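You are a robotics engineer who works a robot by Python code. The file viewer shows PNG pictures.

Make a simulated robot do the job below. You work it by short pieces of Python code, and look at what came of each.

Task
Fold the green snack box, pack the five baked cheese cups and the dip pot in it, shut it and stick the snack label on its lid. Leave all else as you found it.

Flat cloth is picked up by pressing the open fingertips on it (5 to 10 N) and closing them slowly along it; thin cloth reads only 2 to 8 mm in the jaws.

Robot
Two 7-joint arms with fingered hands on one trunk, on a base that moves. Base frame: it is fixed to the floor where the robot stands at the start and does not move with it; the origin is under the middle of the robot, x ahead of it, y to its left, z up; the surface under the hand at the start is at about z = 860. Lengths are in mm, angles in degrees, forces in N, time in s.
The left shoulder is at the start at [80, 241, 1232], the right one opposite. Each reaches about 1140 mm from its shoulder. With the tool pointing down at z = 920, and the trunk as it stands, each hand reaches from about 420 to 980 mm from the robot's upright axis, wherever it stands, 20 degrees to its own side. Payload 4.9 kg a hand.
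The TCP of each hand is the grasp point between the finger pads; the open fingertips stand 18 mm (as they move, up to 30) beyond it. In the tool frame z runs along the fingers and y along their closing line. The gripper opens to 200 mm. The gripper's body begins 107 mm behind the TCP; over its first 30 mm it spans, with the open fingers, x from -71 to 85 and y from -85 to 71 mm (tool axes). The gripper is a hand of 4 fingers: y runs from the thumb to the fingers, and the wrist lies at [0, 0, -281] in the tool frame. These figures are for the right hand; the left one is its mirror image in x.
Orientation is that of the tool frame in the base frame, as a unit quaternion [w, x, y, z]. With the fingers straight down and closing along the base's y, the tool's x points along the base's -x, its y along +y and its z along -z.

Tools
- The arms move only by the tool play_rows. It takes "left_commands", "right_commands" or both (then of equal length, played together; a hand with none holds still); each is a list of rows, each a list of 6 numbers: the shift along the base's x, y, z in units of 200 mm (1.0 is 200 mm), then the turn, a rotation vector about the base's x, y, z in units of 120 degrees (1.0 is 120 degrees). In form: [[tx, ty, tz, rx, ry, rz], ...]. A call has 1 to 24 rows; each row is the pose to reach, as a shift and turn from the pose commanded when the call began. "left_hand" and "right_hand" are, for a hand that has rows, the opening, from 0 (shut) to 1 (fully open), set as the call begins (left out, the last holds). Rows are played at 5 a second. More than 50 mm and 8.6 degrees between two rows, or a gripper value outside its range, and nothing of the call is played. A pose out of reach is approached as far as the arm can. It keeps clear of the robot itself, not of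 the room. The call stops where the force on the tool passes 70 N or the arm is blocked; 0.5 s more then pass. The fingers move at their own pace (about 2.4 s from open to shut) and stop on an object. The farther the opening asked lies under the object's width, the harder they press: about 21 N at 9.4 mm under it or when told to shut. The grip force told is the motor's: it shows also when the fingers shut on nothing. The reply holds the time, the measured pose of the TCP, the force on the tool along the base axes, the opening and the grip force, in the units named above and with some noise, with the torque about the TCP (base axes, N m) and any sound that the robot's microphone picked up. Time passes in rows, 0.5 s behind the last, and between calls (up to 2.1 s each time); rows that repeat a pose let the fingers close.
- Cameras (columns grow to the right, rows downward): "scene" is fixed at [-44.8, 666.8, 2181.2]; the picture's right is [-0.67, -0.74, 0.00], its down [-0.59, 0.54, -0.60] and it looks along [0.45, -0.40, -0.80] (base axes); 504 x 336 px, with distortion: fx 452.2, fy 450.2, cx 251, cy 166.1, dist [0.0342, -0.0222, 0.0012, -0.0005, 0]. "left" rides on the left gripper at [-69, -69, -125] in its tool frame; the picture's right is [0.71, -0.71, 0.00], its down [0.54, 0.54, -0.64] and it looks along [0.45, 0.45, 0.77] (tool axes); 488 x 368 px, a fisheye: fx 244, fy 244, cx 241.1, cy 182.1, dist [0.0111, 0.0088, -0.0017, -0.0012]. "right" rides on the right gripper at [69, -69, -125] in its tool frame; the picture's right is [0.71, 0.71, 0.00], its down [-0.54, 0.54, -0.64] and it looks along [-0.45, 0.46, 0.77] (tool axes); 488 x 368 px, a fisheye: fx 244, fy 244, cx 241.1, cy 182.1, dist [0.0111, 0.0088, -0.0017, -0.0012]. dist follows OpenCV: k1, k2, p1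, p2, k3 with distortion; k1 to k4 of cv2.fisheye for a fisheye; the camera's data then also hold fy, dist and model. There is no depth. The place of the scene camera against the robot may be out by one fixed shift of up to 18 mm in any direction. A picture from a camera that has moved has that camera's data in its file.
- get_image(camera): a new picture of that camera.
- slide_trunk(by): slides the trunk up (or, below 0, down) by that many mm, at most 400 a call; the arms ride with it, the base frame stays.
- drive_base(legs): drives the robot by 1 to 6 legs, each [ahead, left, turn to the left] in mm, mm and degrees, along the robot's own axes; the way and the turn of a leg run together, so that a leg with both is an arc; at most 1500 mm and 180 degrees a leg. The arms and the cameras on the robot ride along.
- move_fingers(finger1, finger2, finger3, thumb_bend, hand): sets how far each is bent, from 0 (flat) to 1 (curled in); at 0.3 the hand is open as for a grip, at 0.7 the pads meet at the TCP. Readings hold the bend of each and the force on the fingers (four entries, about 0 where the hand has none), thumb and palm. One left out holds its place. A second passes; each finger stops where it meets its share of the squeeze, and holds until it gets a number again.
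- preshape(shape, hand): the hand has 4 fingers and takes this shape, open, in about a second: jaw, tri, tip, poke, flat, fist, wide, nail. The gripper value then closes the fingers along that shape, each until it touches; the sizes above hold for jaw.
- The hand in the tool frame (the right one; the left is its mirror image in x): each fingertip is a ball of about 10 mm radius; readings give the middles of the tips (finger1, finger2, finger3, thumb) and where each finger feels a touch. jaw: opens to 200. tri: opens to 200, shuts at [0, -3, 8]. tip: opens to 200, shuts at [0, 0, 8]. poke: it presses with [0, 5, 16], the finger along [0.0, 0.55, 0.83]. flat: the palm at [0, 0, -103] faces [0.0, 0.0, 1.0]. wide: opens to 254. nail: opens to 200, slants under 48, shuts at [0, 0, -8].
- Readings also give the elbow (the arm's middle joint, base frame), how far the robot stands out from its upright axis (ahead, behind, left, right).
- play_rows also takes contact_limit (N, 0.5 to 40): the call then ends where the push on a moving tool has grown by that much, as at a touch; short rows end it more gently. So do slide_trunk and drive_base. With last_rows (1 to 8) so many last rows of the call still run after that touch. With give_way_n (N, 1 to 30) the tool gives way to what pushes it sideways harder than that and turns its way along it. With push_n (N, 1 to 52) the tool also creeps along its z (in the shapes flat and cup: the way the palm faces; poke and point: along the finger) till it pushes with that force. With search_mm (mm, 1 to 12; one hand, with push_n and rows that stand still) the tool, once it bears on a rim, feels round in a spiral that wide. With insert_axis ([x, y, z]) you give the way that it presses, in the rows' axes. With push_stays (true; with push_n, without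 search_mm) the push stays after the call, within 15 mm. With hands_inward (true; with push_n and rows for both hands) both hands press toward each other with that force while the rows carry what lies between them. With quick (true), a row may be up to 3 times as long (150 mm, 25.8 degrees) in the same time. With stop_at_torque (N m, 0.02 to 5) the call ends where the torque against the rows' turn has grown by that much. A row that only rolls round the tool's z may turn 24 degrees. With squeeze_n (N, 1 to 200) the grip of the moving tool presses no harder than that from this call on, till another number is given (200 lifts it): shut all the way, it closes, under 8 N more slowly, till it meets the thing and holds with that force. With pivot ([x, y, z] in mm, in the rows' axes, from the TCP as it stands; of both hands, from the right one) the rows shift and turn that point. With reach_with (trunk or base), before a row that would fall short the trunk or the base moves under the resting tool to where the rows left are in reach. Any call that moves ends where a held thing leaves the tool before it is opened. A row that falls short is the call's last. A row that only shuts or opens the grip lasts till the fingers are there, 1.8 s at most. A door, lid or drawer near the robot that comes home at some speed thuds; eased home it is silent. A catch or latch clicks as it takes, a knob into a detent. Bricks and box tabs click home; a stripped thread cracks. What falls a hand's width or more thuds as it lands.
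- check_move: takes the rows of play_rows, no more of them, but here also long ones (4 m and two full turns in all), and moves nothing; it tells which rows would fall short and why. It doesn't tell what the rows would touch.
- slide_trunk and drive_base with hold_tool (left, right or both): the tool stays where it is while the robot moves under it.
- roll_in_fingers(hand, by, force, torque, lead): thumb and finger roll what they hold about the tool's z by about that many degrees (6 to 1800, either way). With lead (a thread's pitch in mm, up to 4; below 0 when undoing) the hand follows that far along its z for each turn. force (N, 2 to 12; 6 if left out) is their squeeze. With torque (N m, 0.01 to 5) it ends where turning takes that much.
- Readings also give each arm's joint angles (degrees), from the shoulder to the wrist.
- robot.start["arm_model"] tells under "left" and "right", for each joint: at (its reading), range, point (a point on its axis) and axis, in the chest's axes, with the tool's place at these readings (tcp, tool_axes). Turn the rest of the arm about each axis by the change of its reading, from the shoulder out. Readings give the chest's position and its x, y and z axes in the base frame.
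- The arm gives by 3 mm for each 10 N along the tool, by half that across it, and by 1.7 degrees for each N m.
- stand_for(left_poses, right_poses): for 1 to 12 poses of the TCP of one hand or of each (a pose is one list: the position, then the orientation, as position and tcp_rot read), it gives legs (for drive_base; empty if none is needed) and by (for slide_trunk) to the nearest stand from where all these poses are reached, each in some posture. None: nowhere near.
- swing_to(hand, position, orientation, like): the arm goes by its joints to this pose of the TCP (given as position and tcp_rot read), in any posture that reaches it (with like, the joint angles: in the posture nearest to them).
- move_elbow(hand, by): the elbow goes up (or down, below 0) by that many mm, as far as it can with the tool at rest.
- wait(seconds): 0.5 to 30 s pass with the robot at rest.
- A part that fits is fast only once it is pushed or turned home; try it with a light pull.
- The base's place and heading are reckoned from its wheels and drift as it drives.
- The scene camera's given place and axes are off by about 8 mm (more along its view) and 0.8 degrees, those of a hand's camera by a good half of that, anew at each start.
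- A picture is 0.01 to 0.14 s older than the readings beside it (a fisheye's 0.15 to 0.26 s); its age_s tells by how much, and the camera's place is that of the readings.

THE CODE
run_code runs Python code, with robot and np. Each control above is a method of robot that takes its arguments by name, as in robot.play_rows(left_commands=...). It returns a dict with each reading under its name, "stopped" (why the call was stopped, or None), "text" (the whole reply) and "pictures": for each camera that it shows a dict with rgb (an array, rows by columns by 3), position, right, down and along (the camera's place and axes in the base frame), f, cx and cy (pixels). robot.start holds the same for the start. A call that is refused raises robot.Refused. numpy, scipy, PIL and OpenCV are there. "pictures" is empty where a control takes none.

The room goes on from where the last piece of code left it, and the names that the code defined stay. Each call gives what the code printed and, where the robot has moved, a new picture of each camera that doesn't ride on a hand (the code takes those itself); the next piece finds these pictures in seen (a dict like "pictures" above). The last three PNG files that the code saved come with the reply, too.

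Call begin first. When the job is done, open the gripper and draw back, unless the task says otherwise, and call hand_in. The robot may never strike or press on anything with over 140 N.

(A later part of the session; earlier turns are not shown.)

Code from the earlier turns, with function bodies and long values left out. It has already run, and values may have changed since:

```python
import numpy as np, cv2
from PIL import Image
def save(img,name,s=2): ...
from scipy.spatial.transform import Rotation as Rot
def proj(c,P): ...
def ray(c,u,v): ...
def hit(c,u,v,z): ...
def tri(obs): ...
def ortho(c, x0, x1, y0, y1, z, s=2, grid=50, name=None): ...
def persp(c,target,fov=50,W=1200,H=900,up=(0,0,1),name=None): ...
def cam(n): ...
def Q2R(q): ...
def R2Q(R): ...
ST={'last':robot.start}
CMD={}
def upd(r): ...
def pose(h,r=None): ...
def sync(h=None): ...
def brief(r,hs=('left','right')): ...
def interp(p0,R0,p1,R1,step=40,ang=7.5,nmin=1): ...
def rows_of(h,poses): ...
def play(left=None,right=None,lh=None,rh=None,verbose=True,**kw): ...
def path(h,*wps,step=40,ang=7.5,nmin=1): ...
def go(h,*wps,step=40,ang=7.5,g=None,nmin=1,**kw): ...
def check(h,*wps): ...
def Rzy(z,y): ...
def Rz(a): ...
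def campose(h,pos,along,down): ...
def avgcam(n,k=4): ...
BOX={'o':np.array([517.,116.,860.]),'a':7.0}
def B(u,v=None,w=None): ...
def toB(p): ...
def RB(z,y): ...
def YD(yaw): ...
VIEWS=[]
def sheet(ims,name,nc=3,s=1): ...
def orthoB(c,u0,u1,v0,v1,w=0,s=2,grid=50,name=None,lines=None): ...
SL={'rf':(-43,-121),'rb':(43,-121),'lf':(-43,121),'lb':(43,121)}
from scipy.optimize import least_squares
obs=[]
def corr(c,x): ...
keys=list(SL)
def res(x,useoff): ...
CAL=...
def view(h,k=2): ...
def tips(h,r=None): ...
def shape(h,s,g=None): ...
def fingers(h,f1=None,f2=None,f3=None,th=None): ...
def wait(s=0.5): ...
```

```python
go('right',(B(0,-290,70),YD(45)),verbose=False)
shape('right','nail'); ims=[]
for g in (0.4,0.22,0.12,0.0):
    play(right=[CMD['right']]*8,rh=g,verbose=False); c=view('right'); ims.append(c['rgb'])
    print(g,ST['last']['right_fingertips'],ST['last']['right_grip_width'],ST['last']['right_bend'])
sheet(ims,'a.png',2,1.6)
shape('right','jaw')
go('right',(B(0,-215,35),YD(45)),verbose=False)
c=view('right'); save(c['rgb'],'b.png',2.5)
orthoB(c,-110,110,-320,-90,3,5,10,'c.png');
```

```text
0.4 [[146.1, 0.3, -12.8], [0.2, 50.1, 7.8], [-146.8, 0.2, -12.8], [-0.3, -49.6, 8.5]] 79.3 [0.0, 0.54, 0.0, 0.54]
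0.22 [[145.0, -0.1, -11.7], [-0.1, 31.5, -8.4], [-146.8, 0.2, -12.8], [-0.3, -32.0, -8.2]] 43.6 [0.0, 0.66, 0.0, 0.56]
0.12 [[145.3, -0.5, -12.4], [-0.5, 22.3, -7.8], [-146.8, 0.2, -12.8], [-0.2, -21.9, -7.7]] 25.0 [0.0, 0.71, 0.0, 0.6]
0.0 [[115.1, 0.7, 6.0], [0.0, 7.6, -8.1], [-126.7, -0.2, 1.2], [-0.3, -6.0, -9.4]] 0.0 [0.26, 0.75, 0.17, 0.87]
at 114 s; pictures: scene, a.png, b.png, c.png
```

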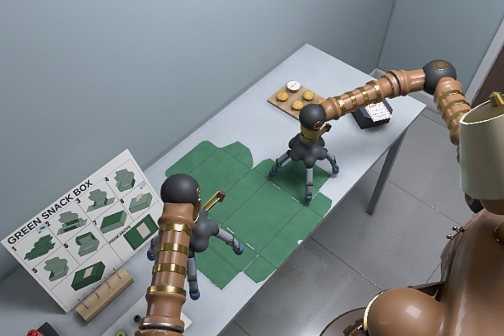

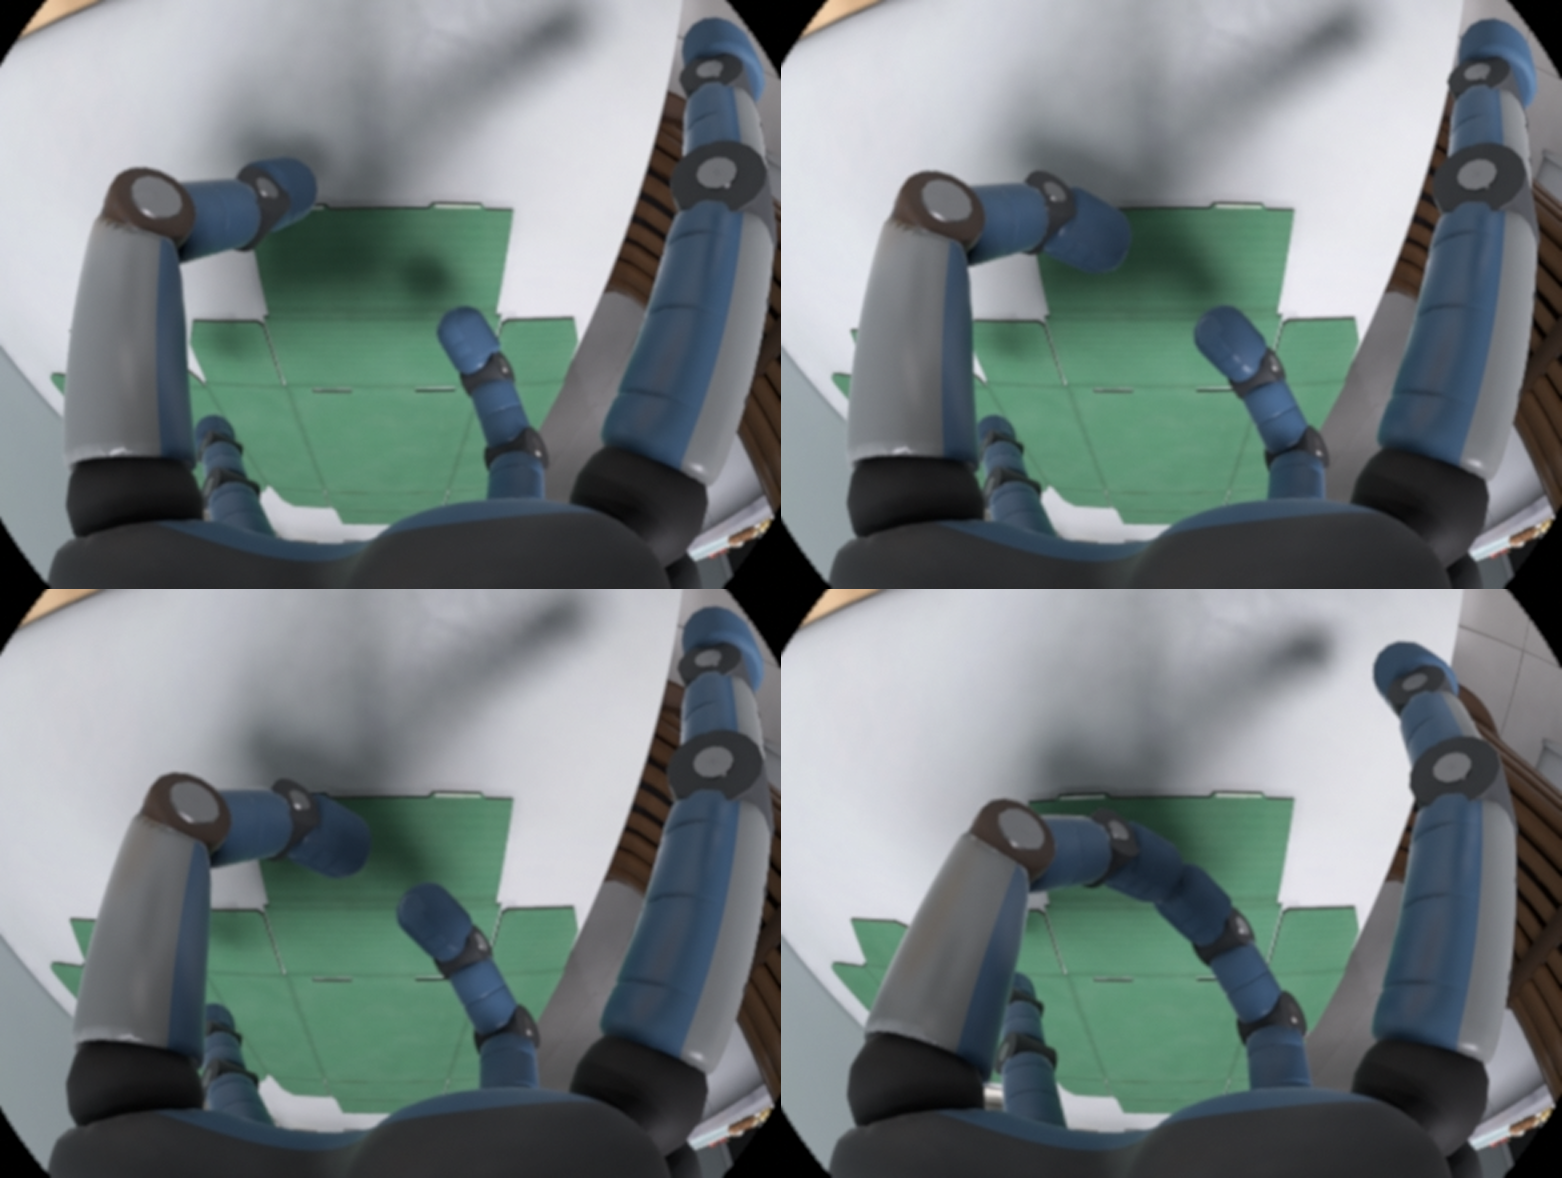

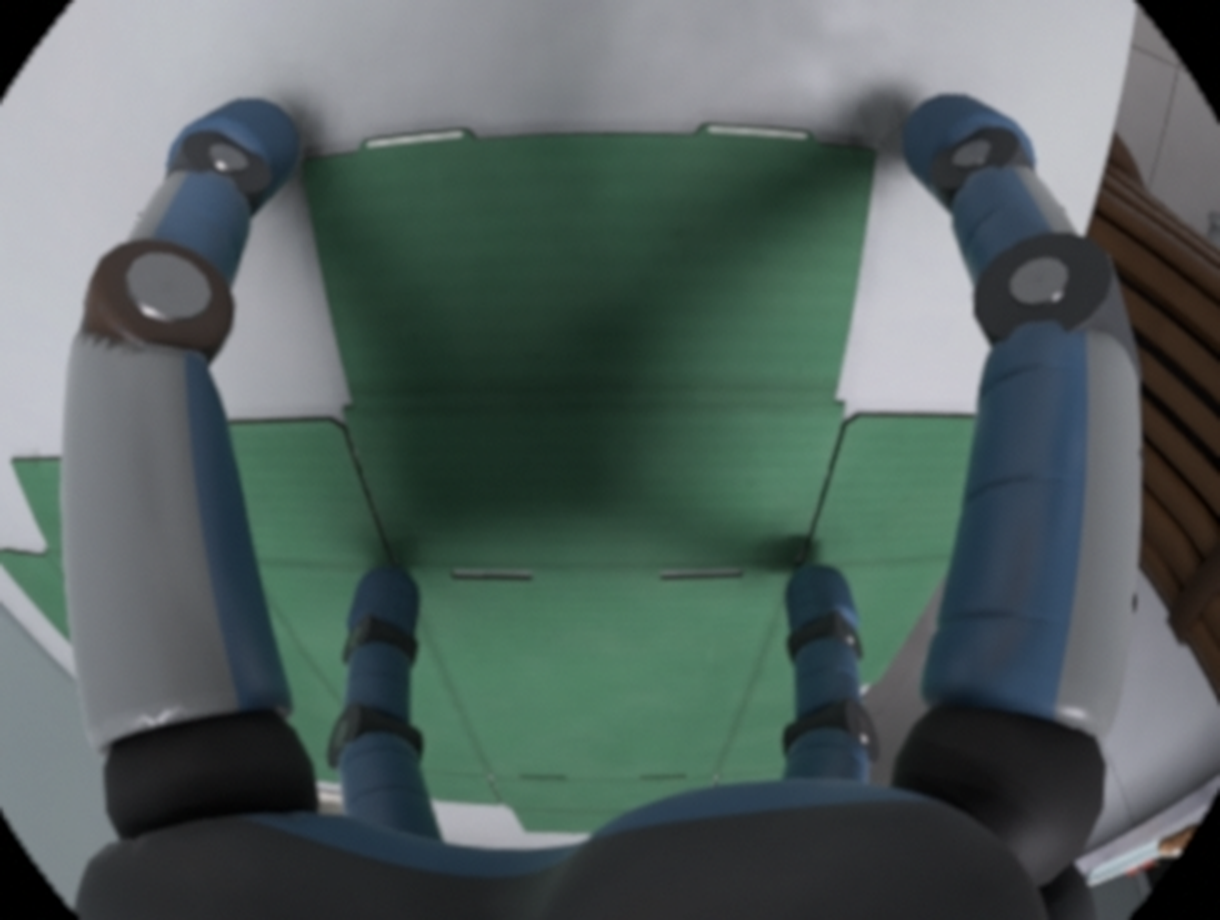

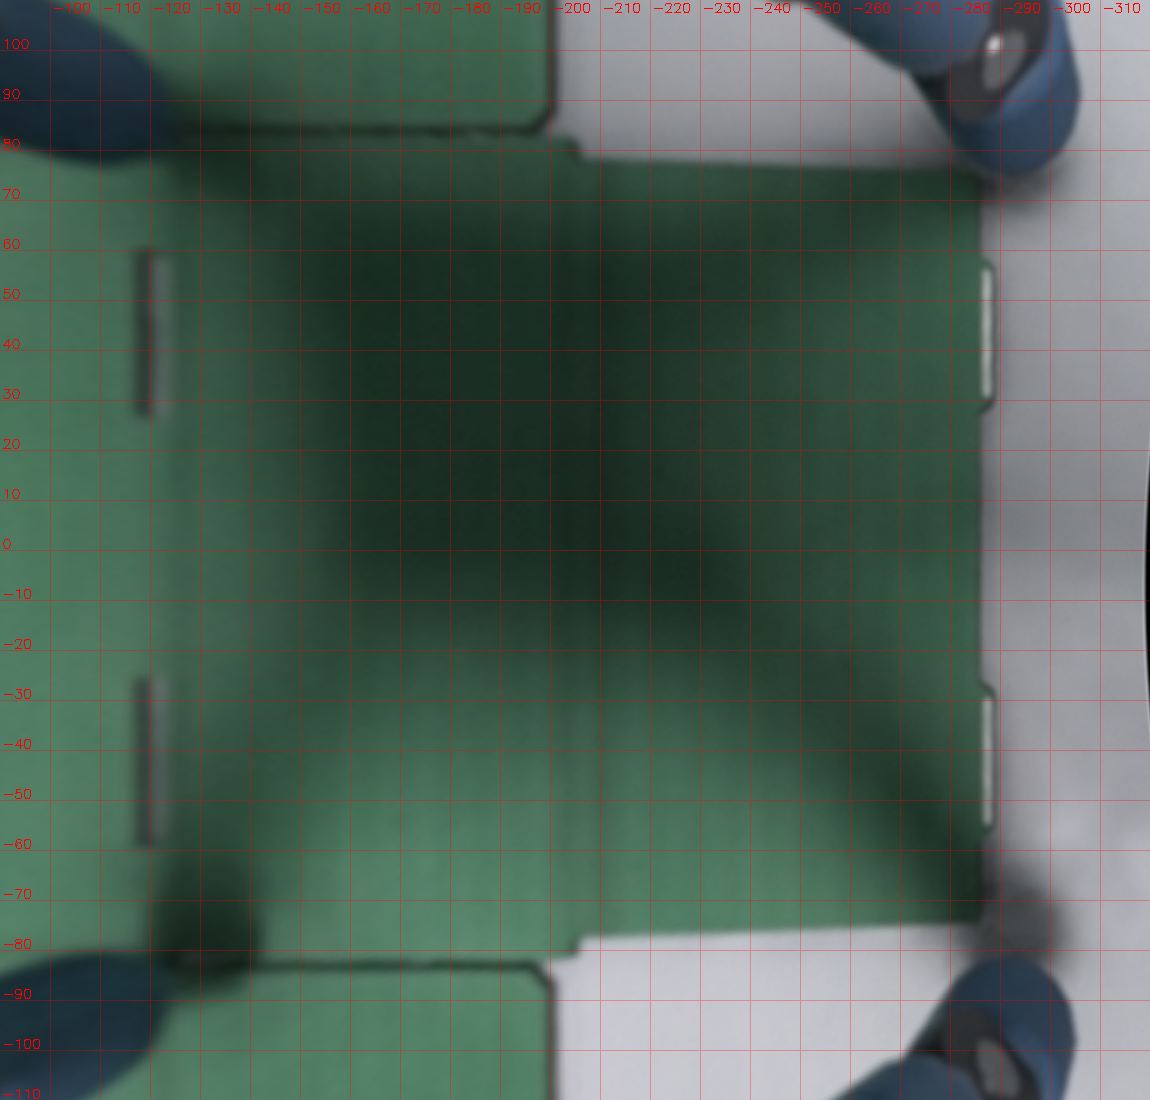

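```python
def tiltR(yaw,t):
    # tool z leans toward tool +y by t (thumb side goes down)
    return YD(yaw)*Rot.from_euler('x',-t,degrees=True)
def tcp_for(tipB,R,tip): return B(tipB)-R.apply(tip)
go('right',B(0,-300,120),verbose=False)
shape('right','poke')
TP=np.array([0,0,8.])
for t in (0,15,30,42):
    R=tiltR(0,t)
    go('right',(tcp_for((0,-325,40),R,TP),R),verbose=False)
    go('right',(tcp_for((0,-325,20),R,TP),R),verbose=False)
    r=go('right',(tcp_for((0,-325,4),R,TP),R),step=2,contact_limit=2.5,verbose=False)
    r=wait(0.6); p,Rr=pose('right')
    tc=r.get('right_touch')
    print(t,tips('right')[3].round(1),r['right_mean force'],r['right_fingertips'][3],tc)
    go('right',(tcp_for((0,-325,40),R,TP),R),verbose=False)
go('right',(B(0,-345,60),YD(0)),verbose=False)
shape('right','nail',0.2); wait(1.5)
go('right',B(0,-345,14),verbose=False)
r=go('right',B(0,-345,-3),step=2,contact_limit=3)
r=wait(0.6); print(tips('right').round(1),r['right_mean force'],r['right_fingertips'],r.get('right_touch'))
go('right',B(0,-345,60),verbose=False)
```

```text
0 [  -0.5 -327.    11.8] [0.59, -0.32, 2.4] [0.2, -1.0, 7.3] [None, None, None, [0.8, -0.6, 19.0]]
15 [  -0.6 -326.6   11.6] [-0.37, -0.05, 0.57] [0.2, -1.0, 7.3] [None, None, None, [-1.6, -0.8, 19.5]]
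30 [   0.6 -323.6   10.6] [1.02, 0.23, 3.03] [0.1, 1.0, 6.6] [None, None, None, [1.8, -0.1, 18.7]]
42 [  -1.2 -325.2    9.8] [-0.21, -0.64, 1.86] [0.0, 0.8, 7.1] [None, None, None, [-0.3, -5.3, 15.2]]
t 148.6 stopped: stopped in row 9 (right hand): the force on the tool changed by as much as was asked; the commanded pose now lies on the row's line, as far along as the tool got
  right [ 560.1 -219.3  862. ] z [ 0.  0. -1.] y [-0.11  0.99 -0.  ] F [-0.3, 0.5, -0.4] w 40.3 gf 0.0 ff [0.0, 0.1, 0.0, 0.0, 0.4, 0.1]
[[-1.461e+02 -3.454e+02  1.480e+01]
 [ 7.000e-01 -3.158e+02  9.800e+00]
 [ 1.459e+02 -3.465e+02  1.510e+01]
 [ 1.000e-01 -3.767e+02  9.600e+00]] [-0.01, -0.21, 0.47] [[146.3, 0.1, -13.1], [-0.3, 30.5, -7.8], [-145.7, 0.6, -12.8], [0.0, -30.4, -7.6]] [None, None, None, [0.1, -29.9, 2.6]]
at 150 s; pictures: scene
```

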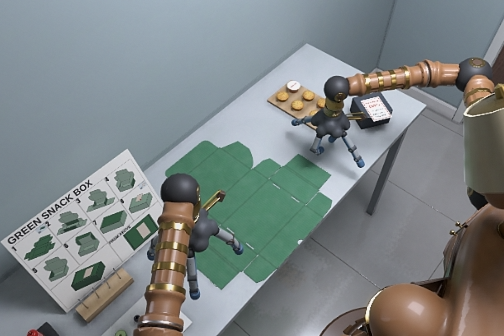

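```python
go('right',B(0,-345,130),verbose=False)
shape('right','jaw')
go('right',(B(170,-230,110),YD(20)),verbose=False)
c=view('right'); VL=c
orthoB(c,60,400,-260,120,3,3,20,'a.png')
shape('left','poke'); wait(0.5)
r=fingers('left',f1=0.45,f3=0.45); r=wait(0.6); print(r['left_fingertips'],r['left_bend'])
r=fingers('left',th=0.9); r=wait(0.6); print(r['left_fingertips'],r['left_bend'])
save(cam('left')['rgb'],'b.png',1.5)
```

```text
[[-45.3, 0.5, -10.6], [0.0, 34.1, -38.6], [44.2, 0.0, -12.2], [0.2, 0.2, 8.2]] [0.6, 0.75, 0.61, 0.82]
[[-64.5, 0.4, 4.4], [-0.6, 34.0, -39.9], [63.7, 1.2, 4.5], [-0.2, 24.1, -24.7]] [0.49, 0.75, 0.49, 0.88]
at 161 s; pictures: scene, a.png, b.png
```

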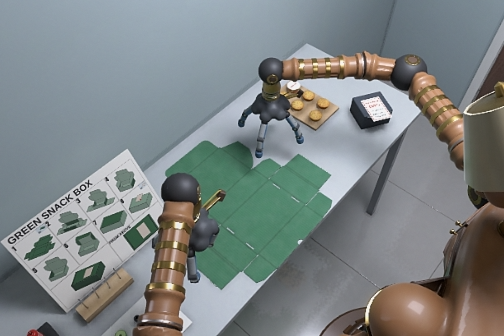

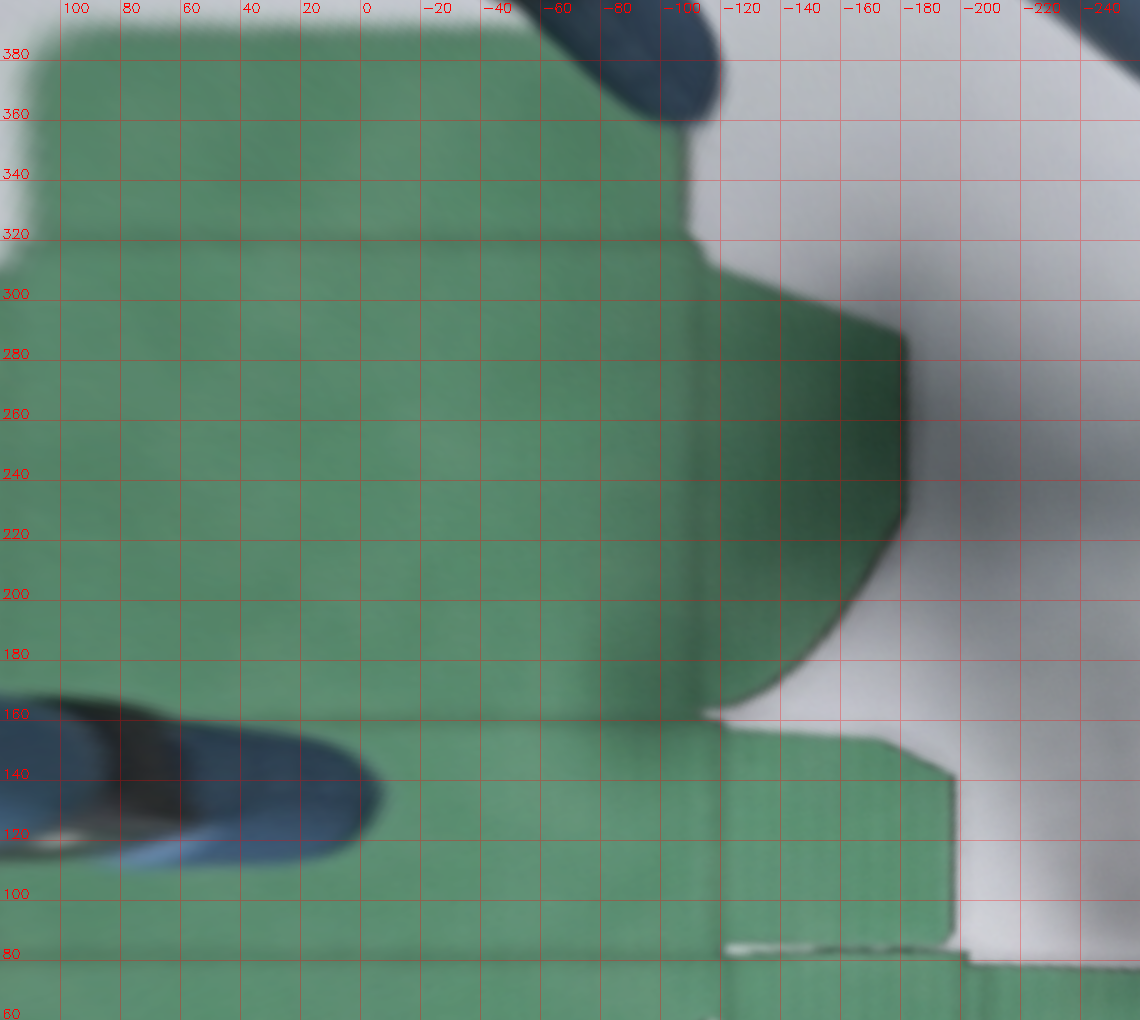

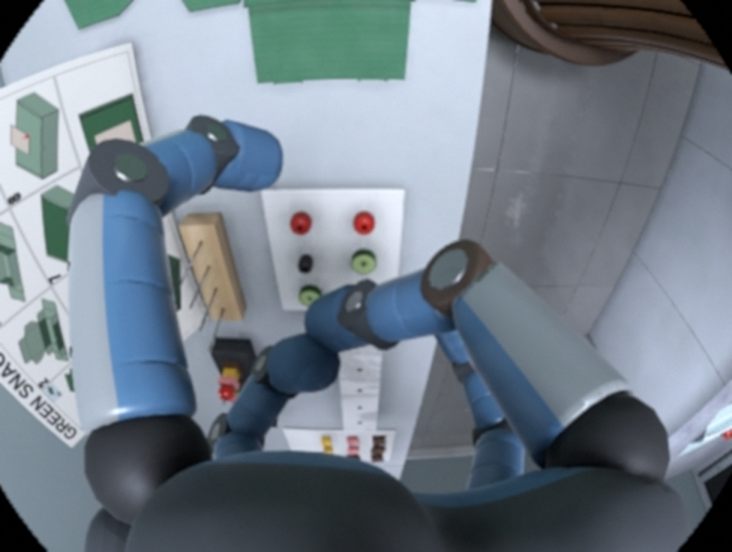

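```python
c=view('left'); p,R=c['tcp']
def toolhit(c,u,v,axis,val):
    p,R=c['tcp']; o=R.inv().apply(c['position']-p); d=R.inv().apply(ray(c,u,v))
    return o+d*(val-o[axis])/d[axis]
print(ST['last']['left_fingertips'],ST['last']['left_bend'])
for nm,(u,v),ax,val in [('f1 kn',(128,165),1,-11),('f1 dj',(212,130),1,-10),('f1 tip',(258,158),1,0),('f1 base',(135,460),1,-12),('th kn',(455,272),0,-11),('th dj',(357,300),0,-10),('th base',(620,445),0,-12)]:
    print(nm,toolhit(c,u/1.5,v/1.5,ax,val).round(0))
# jaw open from first right view
c=VIEWS[6]
c=corr(c,CAL['right'])
for nm,(u,v),ax,val in [('f1 kn',(167,288),1,-11),('f1 dj',(228,157),1,-10),('th kn',(1040,280),0,11),('th dj',(972,152),0,10),('th base',(1020,770),0,12)]:
    print(nm,toolhit(c,u/2.5,v/2.5,ax,val).round(0))
save(cam('left')['rgb'],'b.png',1.5)
```

```text
[[-71.2, 0.1, 8.1], [-0.6, 34.0, -39.9], [70.0, -0.2, 7.0], [0.1, 23.5, -22.7]] [0.46, 0.75, 0.46, 0.88]
f1 kn [-91. -11. -57.]
f1 dj [-83. -10. -16.]
f1 tip [-63.   0.   8.]
f1 base [ -62.  -12. -112.]
th kn [-11. -40. -53.]
th dj [-10.  -2. -34.]
th base [ -12.  -60. -111.]
f1 kn [ 211.  -11. -283.]
f1 dj [ 160.  -10. -285.]
th kn [  11. -212. -282.]
th dj [  10. -163. -289.]
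th base [ 12. 359. -33.]
at 162 s; pictures: scene, b.png
```

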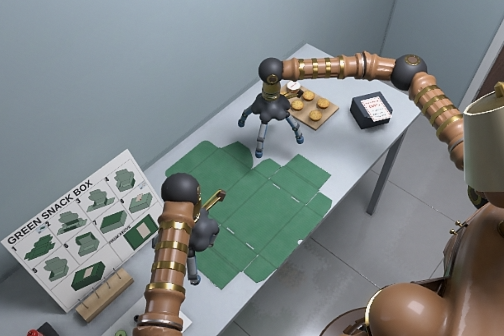

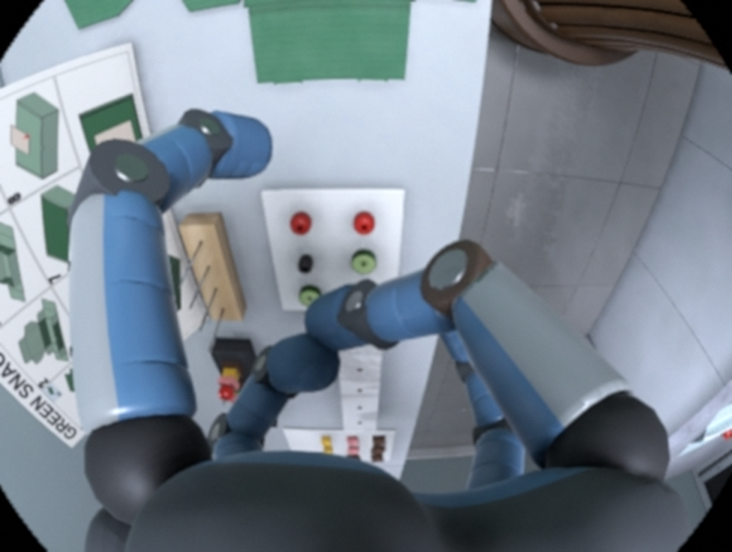

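```python
RH=tiltR(-90,30); TH=np.array([0,0,7.5])
wp=[(tcp_for((-15,100,150),YD(-90),TH),YD(-90)),(tcp_for((-15,0,60),RH,TH),RH),(tcp_for((-15,0,25),RH,TH),RH)]
r=check('left',*wp)
if 'fall short' not in r['text']:
    go('left',*wp)
    go('left',(tcp_for((-15,0,8),RH,TH),RH),step=2,contact_limit=3)
    r=play(left=[CMD['left']]*8,push_n=10,insert_axis=[0,0,-1],push_stays=True)
    print(tips('left').round(1)); print(r['text'])
    c=view('left'); save(c['rgb'],'a.png',2)
```

```text
every row is in reach
left fingertips at the last pose, as now bent (base frame): [[513.0, 50.0, 884.0], [511.0, 121.0, 943.0], [497.0, 190.0, 885.0], [510.0, 121.0, 924.0]]
t 165.2 stopped: None
  left [501.1 121.7 891.8] z [ 0.5   0.05 -0.87] y [0.86 0.1  0.5 ] F [-0.2, -0.3, 0.2] w 67.8 gf 0.0 ff [0.0, 0.1, 0.0, 0.0, 0.0, 0.1]
t 167.0 stopped: stopped in row 7 (left hand): the force on the tool changed by as much as was asked; the commanded pose now lies on the row's line, as far along as the tool got
  left [502.6 120.2 882.2] z [ 0.5   0.06 -0.86] y [0.86 0.1  0.5 ] F [-0.4, -0.9, 1.2] w 69.2 gf 0.7 ff [0.5, 0.0, 1.3, 0.0, 0.1, 0.0]
t 167.8 stopped: stopped in row 2 (left hand): the held thing left the tool; the commanded pose is now the measured one
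  left [503.  120.4 882.1] z [ 0.5   0.06 -0.86] y [0.86 0.1  0.5 ] F [-0.4, 0.8, 3.2] w 69.2 gf 1.2 ff [0.4, 0.0, 2.1, 0.0, 0.1, 0.1]
[[-13.4 -75.3  15.1]
 [ -7.6  -2.3  73.7]
 [-13.8  70.1  15.3]
 [ -9.7  -2.7  55.8]]
time: 167.8
left_position: [503.0, 120.4, 882.1]
left_tcp_rot: [0.173, 0.642, 0.721, 0.194]
left_wrist_force: [-0.4, 0.8, 3.2]
left_mean force: [-0.55, -0.26, 0.07]
left_moment: [0.14, 0.03, 0.05]
left_grip_width: 69.2
left_gripper_force: 1.2
left_shape: fingers
left_bend: [0.45, 0.75, 0.45, 0.89]
left_finger forces: [0.4, 0.0, 2.1, 0.0, 0.1, 0.1]
left_fingertips: [[-73.0, 0.3, 8.3], [-0.1, 35.0, -39.4], [72.4, 0.4, 8.1], [-0.4, 24.1, -25.0]]
left_touch: [-, -, [74.5, -6.4, 19.9], -]
left_joint angles: [26.5, 88.9, -107.9, 126.7, -131.7, 83.7, -73.7]
left_elbow: [351.0, 505.9, 1234.6]
right_position: [716.3, -85.0, 969.0]
right_tcp_rot: [-0.005, -0.23, 0.973, -0.001]
right_wrist_force: [0.4, 0.0, -0.3]
right_mean force: [-0.67, -0.03, 1.15]
right_moment: [-0.02, 0.0, 0.02]
right_grip_width: 199.2
right_gripper_force: 0.2
right_shape: jaw
right_bend: [0.3, 0.3, 0.3, 0.3]
right_finger forces: [0.0, 0.0, 0.1, 0.0, 0.1, 0.0]
right_fingertips: [[110.0, -0.1, 8.1], [0.4, 109.6, 7.4], [-109.1, -0.1, 8.4], [-0.3, -110.4, 7.8]]
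right_joint angles: [37.8, 90.3, -90.5, 81.9, 90.3, -89.8, -65.3]
right_elbow: [423.6, -378.8, 1258.1]
left joints allow a turn about the tool's z of: [120.0, -290.0]
trunk travel left (down, up): [-273.0, 567.0]
robot x, y, heading: [-95.8, 40.3, 7.1]
stands out: [906.0, 300.0, 482.0, 562.0]
chest position: [-87.4, 40.5, 1255.6]
chest axes: [[0.9921, 0.1254, -0.0052], [-0.1254, 0.9921, 0.0007], [0.0052, -0.0001, 1.0]]
stopped in row 2 (left hand): the held thing left the tool; the commanded pose is now the measured one
at 168 s; pictures: scene, a.png
```

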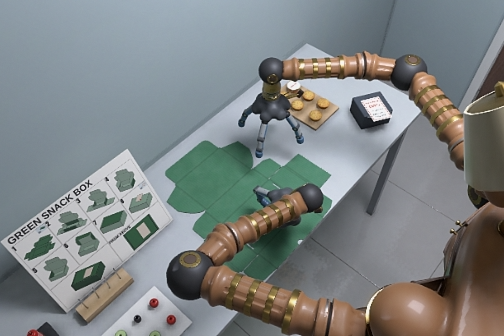

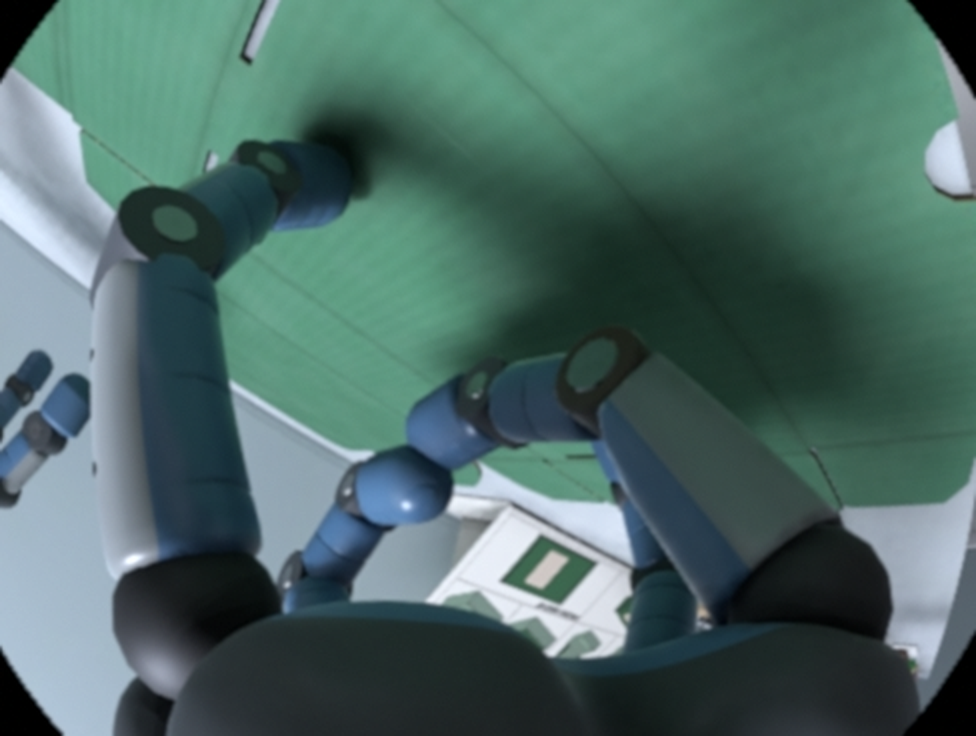

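```python
r=play(left=[CMD['left']]*8,push_n=10,insert_axis=[0,0,-1],push_stays=True)
print(tips('left').round(1))
shape('right','poke'); wait(1.5)
RS=tiltR(0,25)
go('right',(tcp_for((258,-205,40),RS,TP),RS),(tcp_for((258,-205,20),RS,TP),RS))
r=go('right',(tcp_for((258,-205,4),RS,TP),RS),step=2,contact_limit=2)
r=wait(0.5); print(tips('right')[3].round(1)); brief(r)
c=view('right'); save(c['rgb'],'a.png',2)
```

```text
t 170.4 stopped: None
  left [502.6 120.  883.8] z [ 0.5   0.06 -0.86] y [0.86 0.1  0.5 ] F [0.3, 1.0, 8.6] w 71.9 gf 3.7 ff [2.9, 0.1, 5.0, 0.0, 0.0, 0.1]
[[-15.8 -78.9  15.1]
 [ -8.4  -3.   76. ]
 [-14.8  69.7  15. ]
 [-10.2  -2.3  56.8]]
t 175.1 stopped: None
  right [800.8 -51.6 884.3] z [-0.06  0.42 -0.91] y [-0.1   0.9   0.42] F [0.4, -0.5, 0.2] w 0.0 gf 0.1 ff [0.1, 0.1, 0.0, 0.1, 0.0, 0.0]
t 176.9 stopped: stopped in row 6 (right hand): the force on the tool changed by as much as was asked; the commanded pose now lies on the row's line, as far along as the tool got
  right [801.8 -54.4 877. ] z [-0.06  0.42 -0.91] y [-0.1   0.9   0.42] F [0.4, 0.6, 1.9] w 0.0 gf 0.0 ff [0.0, 0.1, 0.0, 0.0, 1.3, 0.0]
[ 258.7 -206.2    9.9]
t 177.4 stopped: None
  left [502.1 120.1 883.1] z [ 0.5   0.05 -0.87] y [0.86 0.1  0.5 ] F [0.1, 0.7, 10.1] w 72.5 gf 4.8 ff [4.2, 0.0, 5.5, 0.0, 0.0, 0.0]
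  right [801.8 -54.3 877.1] z [-0.06  0.42 -0.91] y [-0.1   0.9   0.42] F [-0.2, 1.1, 1.1] w 0.0 gf 0.1 ff [0.0, 0.0, 0.1, 0.0, 1.3, 0.0]
at 178 s; pictures: scene, a.png
```

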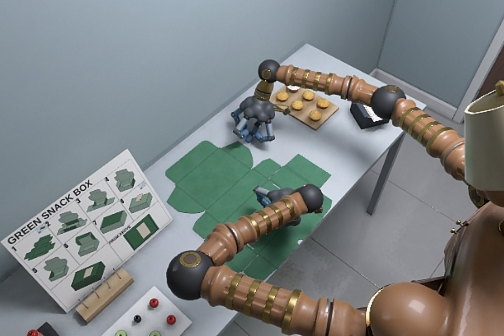

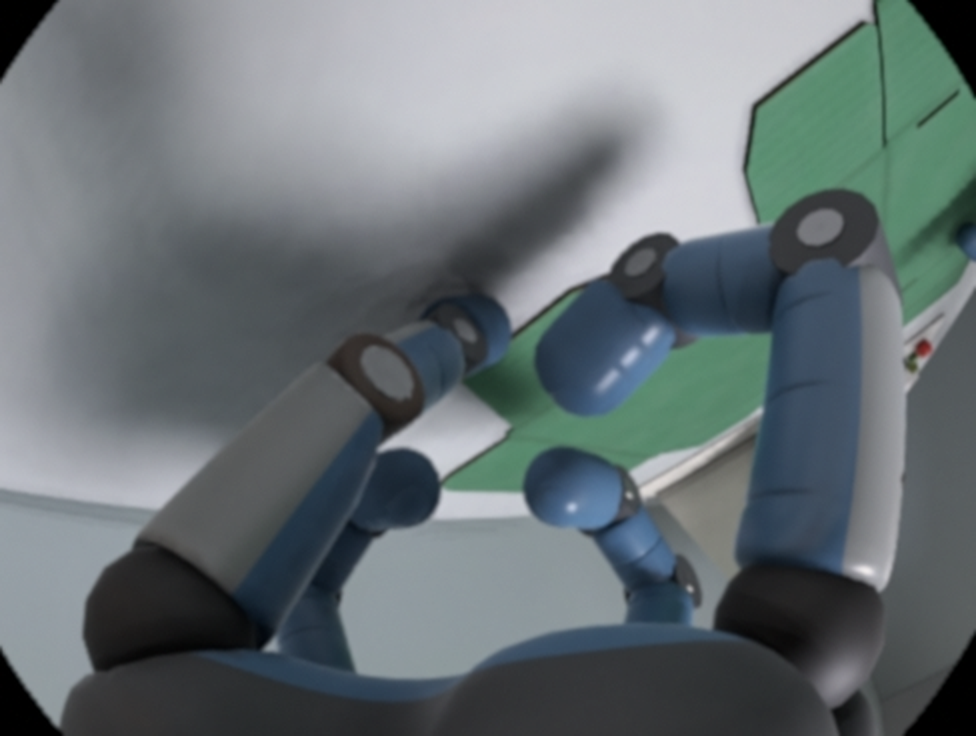

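```python
def FB(h,r=None):
    r=r or ST['last']; return Rz(-BOX['a']).apply(r.get(h+'_mean force',r[h+'_wrist_force']))
def dB(*d): return Rz(BOX['a']).apply(np.array(d,float))
def nudge(h,d,n=1,hold=2,**kw):
    p,R=CMD[h]; ps=[(p+dB(*d)*i/n,R) for i in range(1,n+1)]; ps+=[ps[-1]]*hold
    kw.setdefault('verbose',False)
    return play(**{h:ps},**kw)
def touchB(h,r=None):
    r=r or ST['last']; p,R=pose(h,r); t=r.get(h+'_touch')
    return None if t is None else [None if x is None else toB(p+R.apply(x)).round(1) for x in t]
for d in [8,4,3,3,3,3]:
    r=nudge('right',(0,d,0),n=2)
    print(tips('right')[3].round(1),FB('right').round(1),touchB('right'),FB('left').round(1),r['stopped'])
    if abs(FB('right')[1])>5: break
c=view('right'); save(c['rgb'],'a.png',2)
```

```text
[ 258.6 -198.8   11. ] [ 0.2 -0.8  2.6] [None, None, None, array([ 262. , -195.1,    0.7])] [-0.2  0.8  9.9] None
[ 258.7 -194.2   10.6] [ 0.1 -0.5  1. ] [None, None, None, array([ 262.1, -189.4,    0.7])] [0.1 0.2 9.5] None
[ 259.  -191.5   11. ] [-0.1 -1.3  3.1] [None, None, None, array([ 262.2, -186.6,   -0.6])] [-0.1  0.5  9.6] None
[ 259.  -188.1   10.6] [ 0.  -0.9  1.9] [None, None, None, array([ 2.629e+02, -1.836e+02,  1.000e-01])] [-0.2  0.6  9.7] None
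[ 257.7 -186.2   11.4] [ 0.3 -2.9  2.2] [None, None, None, array([ 258.3, -182.1,    3.3])] [-0.4  0.8  9.8] None
[ 258.3 -181.7   12. ] [ 0.3 -4.3  3. ] [None, None, None, array([ 257. , -179.2,    2. ])] [-0.5  0.7  9.4] None
at 185 s; pictures: scene, a.png
```

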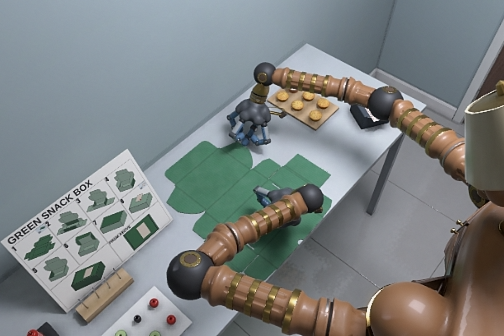

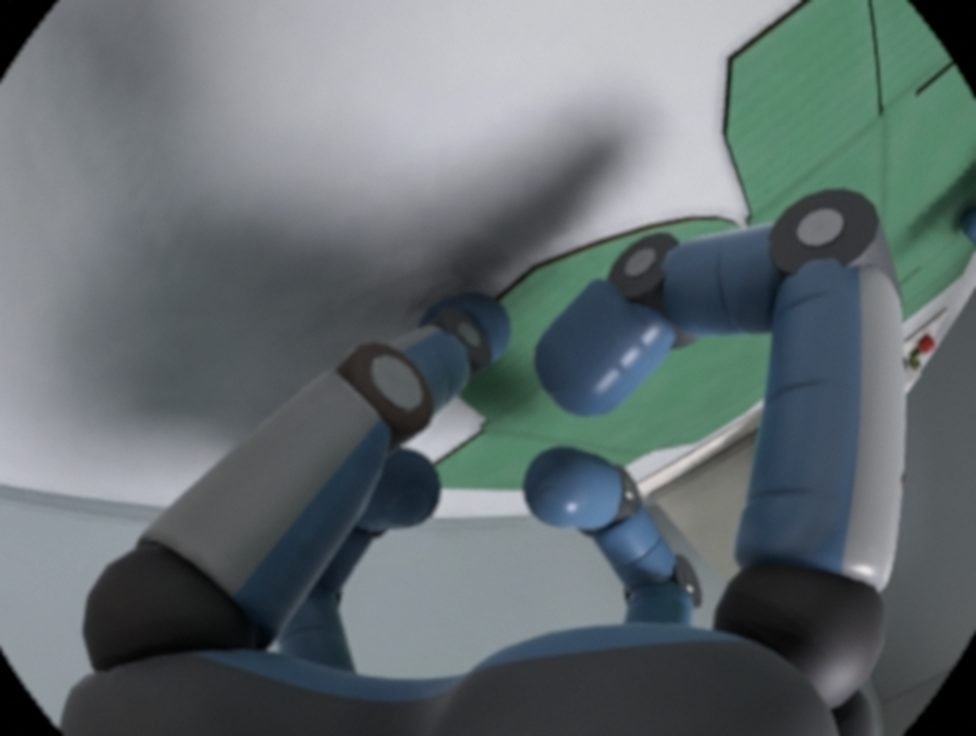

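```python
for d in [2,3,4,6]:
    r=nudge('right',(0,0.5,d),n=2)
    print(tips('right')[3].round(1),FB('right').round(1),touchB('right'),FB('left').round(1),r['stopped'])
c=view('right'); save(c['rgb'],'a.png',2)
orthoB(c,60,400,-260,120,3,3,20,'b.png');
```

```text
[ 259.5 -182.4   10.4] [ 1.  -3.2  0.9] [None, None, None, array([ 255.6, -177.6,    1.8])] [-0.9  0.8 10. ] None
[ 256.8 -181.    13.7] [ 0.7 -2.4 -0.3] [None, None, None, array([ 253.7, -177.2,    3.4])] [-1.1  1.  10.3] None
[ 259.2 -180.    18.8] [ 0.9 -2.8 -0.7] [None, None, None, array([ 254.6, -176.9,    8.4])] [-0.8  1.1 10. ] None
[ 259.3 -180.6   25.7] [-0.1  0.4  0.3] None [ 0.1  0.4 10.1] None
at 190 s; pictures: scene, a.png, b.png
```

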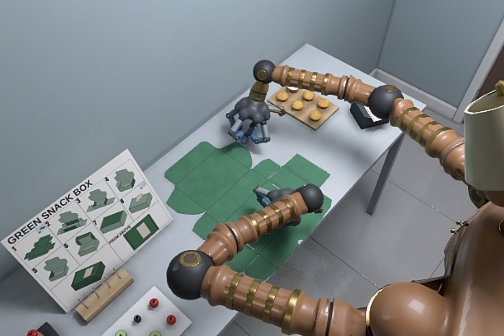

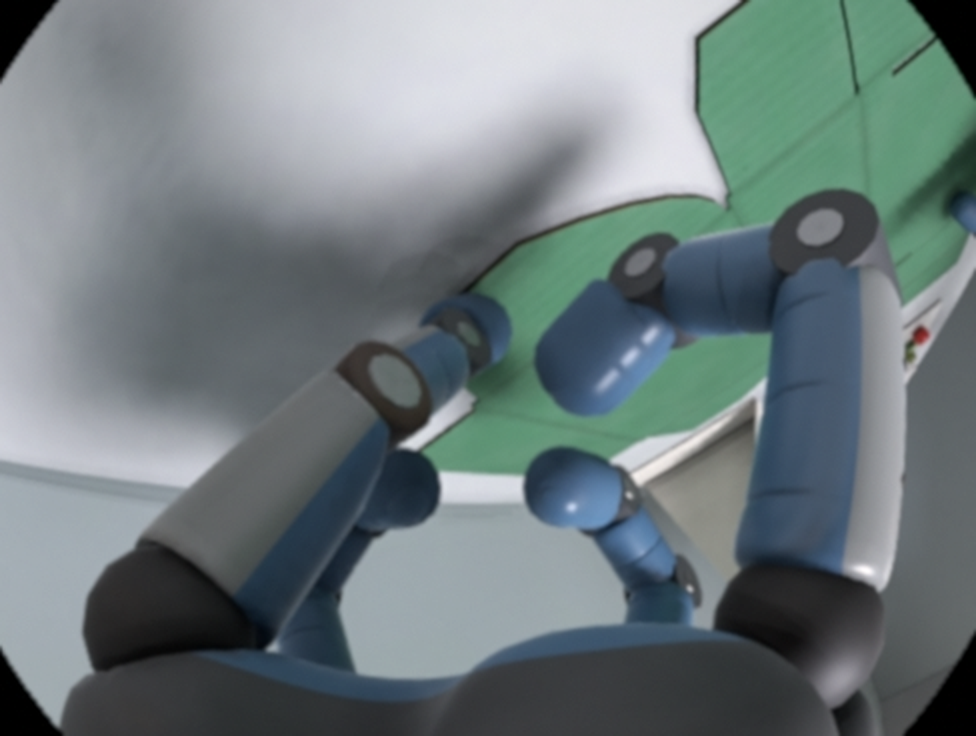

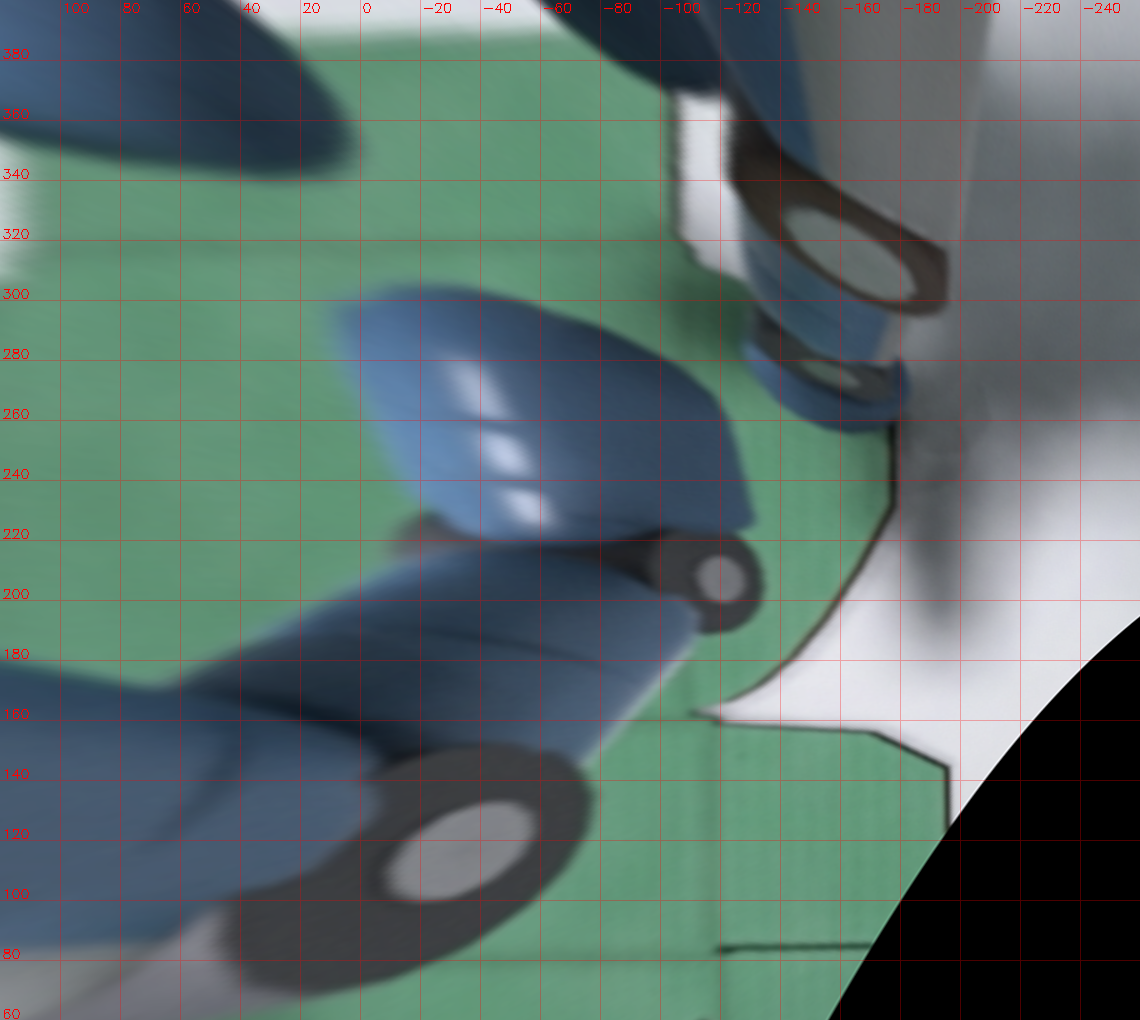

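```python
r=play(left=[CMD['left']]*6,push_n=18,insert_axis=[0,0,-1],push_stays=True)
RS=tiltR(0,35)
go('right',(tcp_for((258,-195,30),RS,TP),RS),(tcp_for((258,-195,16),RS,TP),RS),verbose=False)
r=go('right',(tcp_for((258,-195,4),RS,TP),RS),step=2,contact_limit=2,verbose=False)
r=wait(0.5); print(tips('right')[3].round(1),FB('right').round(1))
for d in [5,3,2,2,2,2]:
    r=nudge('right',(0,d,0),n=2)
    print(tips('right')[3].round(1),FB('right').round(1),touchB('right'),FB('left').round(1),r['stopped'])
    if abs(FB('right')[1])>3.5: break
for k in range(4):
    r=nudge('right',(0,0,4),n=3,hold=1,push_n=3.5,insert_axis=list(dB(0,1,0)))
    print(tips('right')[3].round(1),FB('right').round(1),touchB('right'),FB('left').round(1),r['stopped'])
    if not r.get('right_touch'): break
c=view('right'); save(c['rgb'],'a.png',2)
```

```text
t 190.9 stopped: None
  left [503.  118.2 882.5] z [ 0.5   0.06 -0.86] y [0.86 0.1  0.51] F [-2.7, -3.2, 20.8] w 66.6 gf 10.0 ff [9.4, 0.0, 10.9, 0.0, 0.0, 0.0]
[ 256.5 -192.6   11.2] [0.  0.5 2.8]
[ 257.1 -188.9   10.9] [ 0.4 -1.1  3.9] [None, None, None, array([ 257.1, -182.4,    1.2])] [-0.8 -3.3 17.5] None
[ 257.8 -185.2   10.8] [-0.8 -1.1  2.9] [None, None, None, array([ 258. , -179.3,    0.6])] [-0.3 -3.2 17.1] None
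[ 255.8 -184.5   10.8] [-0.5 -1.8  3. ] [None, None, None, array([ 255.4, -178.7,    1.2])] [-0.4 -3.3 16.6] None
[ 256.  -183.3   11.2] [ 0.5 -4.1  4. ] [None, None, None, array([ 255.4, -176.7,    2.8])] [-0.5 -2.3 17.1] None
[ 256.7 -183.4   10.6] [ 0.1 -1.6  0.5] [None, None, None, array([ 253.4, -178.2,    2.7])] [-0.5 -3.6 17.1] None
[ 257.1 -182.2   16.1] [ 0.6 -4.2 -0.5] [None, None, None, array([ 252.5, -176.8,    6.2])] [-0.9 -2.9 17.7] None
[ 256.8 -182.    20.4] [ 0.  -2.4 -0.6] [None, None, None, array([ 251. , -177.5,    9.6])] [-0.3 -1.6 17.5] None
[ 258.7 -178.5   25.4] [-0.  -0.3  0. ] None [-0.6 -3.4 17.8] None
at 204 s; pictures: scene, a.png
```

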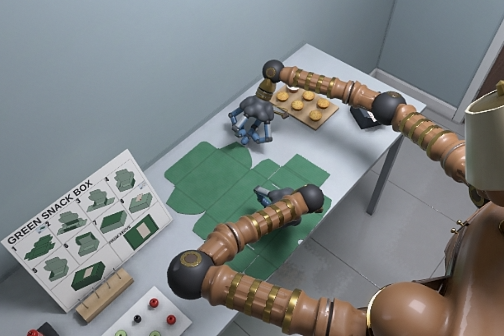

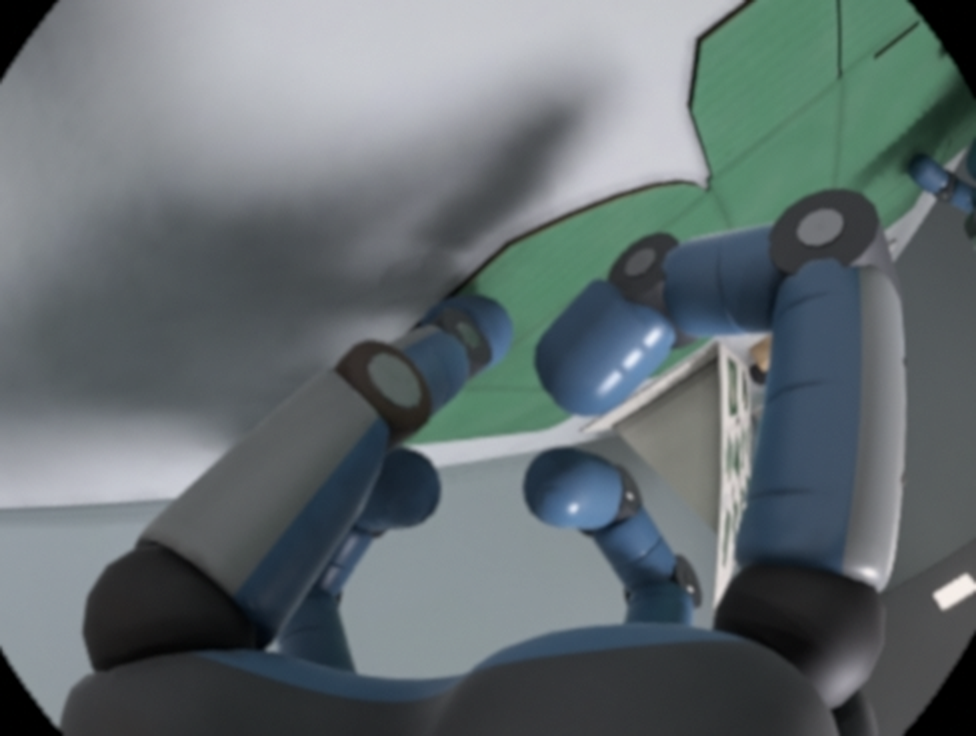

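```python
go('right',(tcp_for((258,-215,50),RS,TP),RS),verbose=False)
sync('left'); nudge('left',(0,0,50),n=3,hold=0)
fingers('left',f1=0.53,f3=0.53)
RH2=tiltR(0,-18)
wp=[(tcp_for((100,20,100),YD(-45),TH),YD(-45)),(tcp_for((240,20,60),RH2,TH),RH2),(tcp_for((240,20,24),RH2,TH),RH2)]
r=check('left',*wp)
def press(h,n,axis=(0,0,-1),rows=6):
    for k in range(3):
        r=play(**{h:[CMD[h]]*rows},push_n=n,insert_axis=list(dB(*axis)),push_stays=True,verbose=False)
        if not r['stopped']: break
    print('press',h,FB(h).round(1),r['stopped'],tips(h).round(0).tolist())
if 'fall short' not in r['text']:
    go('left',*wp)
    go('left',(tcp_for((240,20,8),RH2,TH),RH2),step=2,contact_limit=3,verbose=False)
    press('left',20)
    c=view('left'); save(c['rgb'],'a.png',2)
```

```text
every row is in reach
left fingertips at the last pose, as now bent (base frame): [[809.0, 179.0, 884.0], [751.0, 220.0, 918.0], [703.0, 167.0, 884.0], [752.0, 206.0, 908.0]]
t 210.7 stopped: None
  left [756.3 174.8 892. ] z [ 0.04 -0.3  -0.95] y [-0.11  0.95 -0.3 ] F [-0.1, -0.9, 0.4] w 51.1 gf 0.1 ff [0.0, 0.1, 0.0, 0.0, 0.1, 0.1]
press left [-1.4  0.9 16.9] None [[291.0, 21.0, 15.0], [240.0, 69.0, 51.0], [187.0, 21.0, 16.0], [239.0, 53.0, 40.0]]
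at 214 s; pictures: scene, a.png
```

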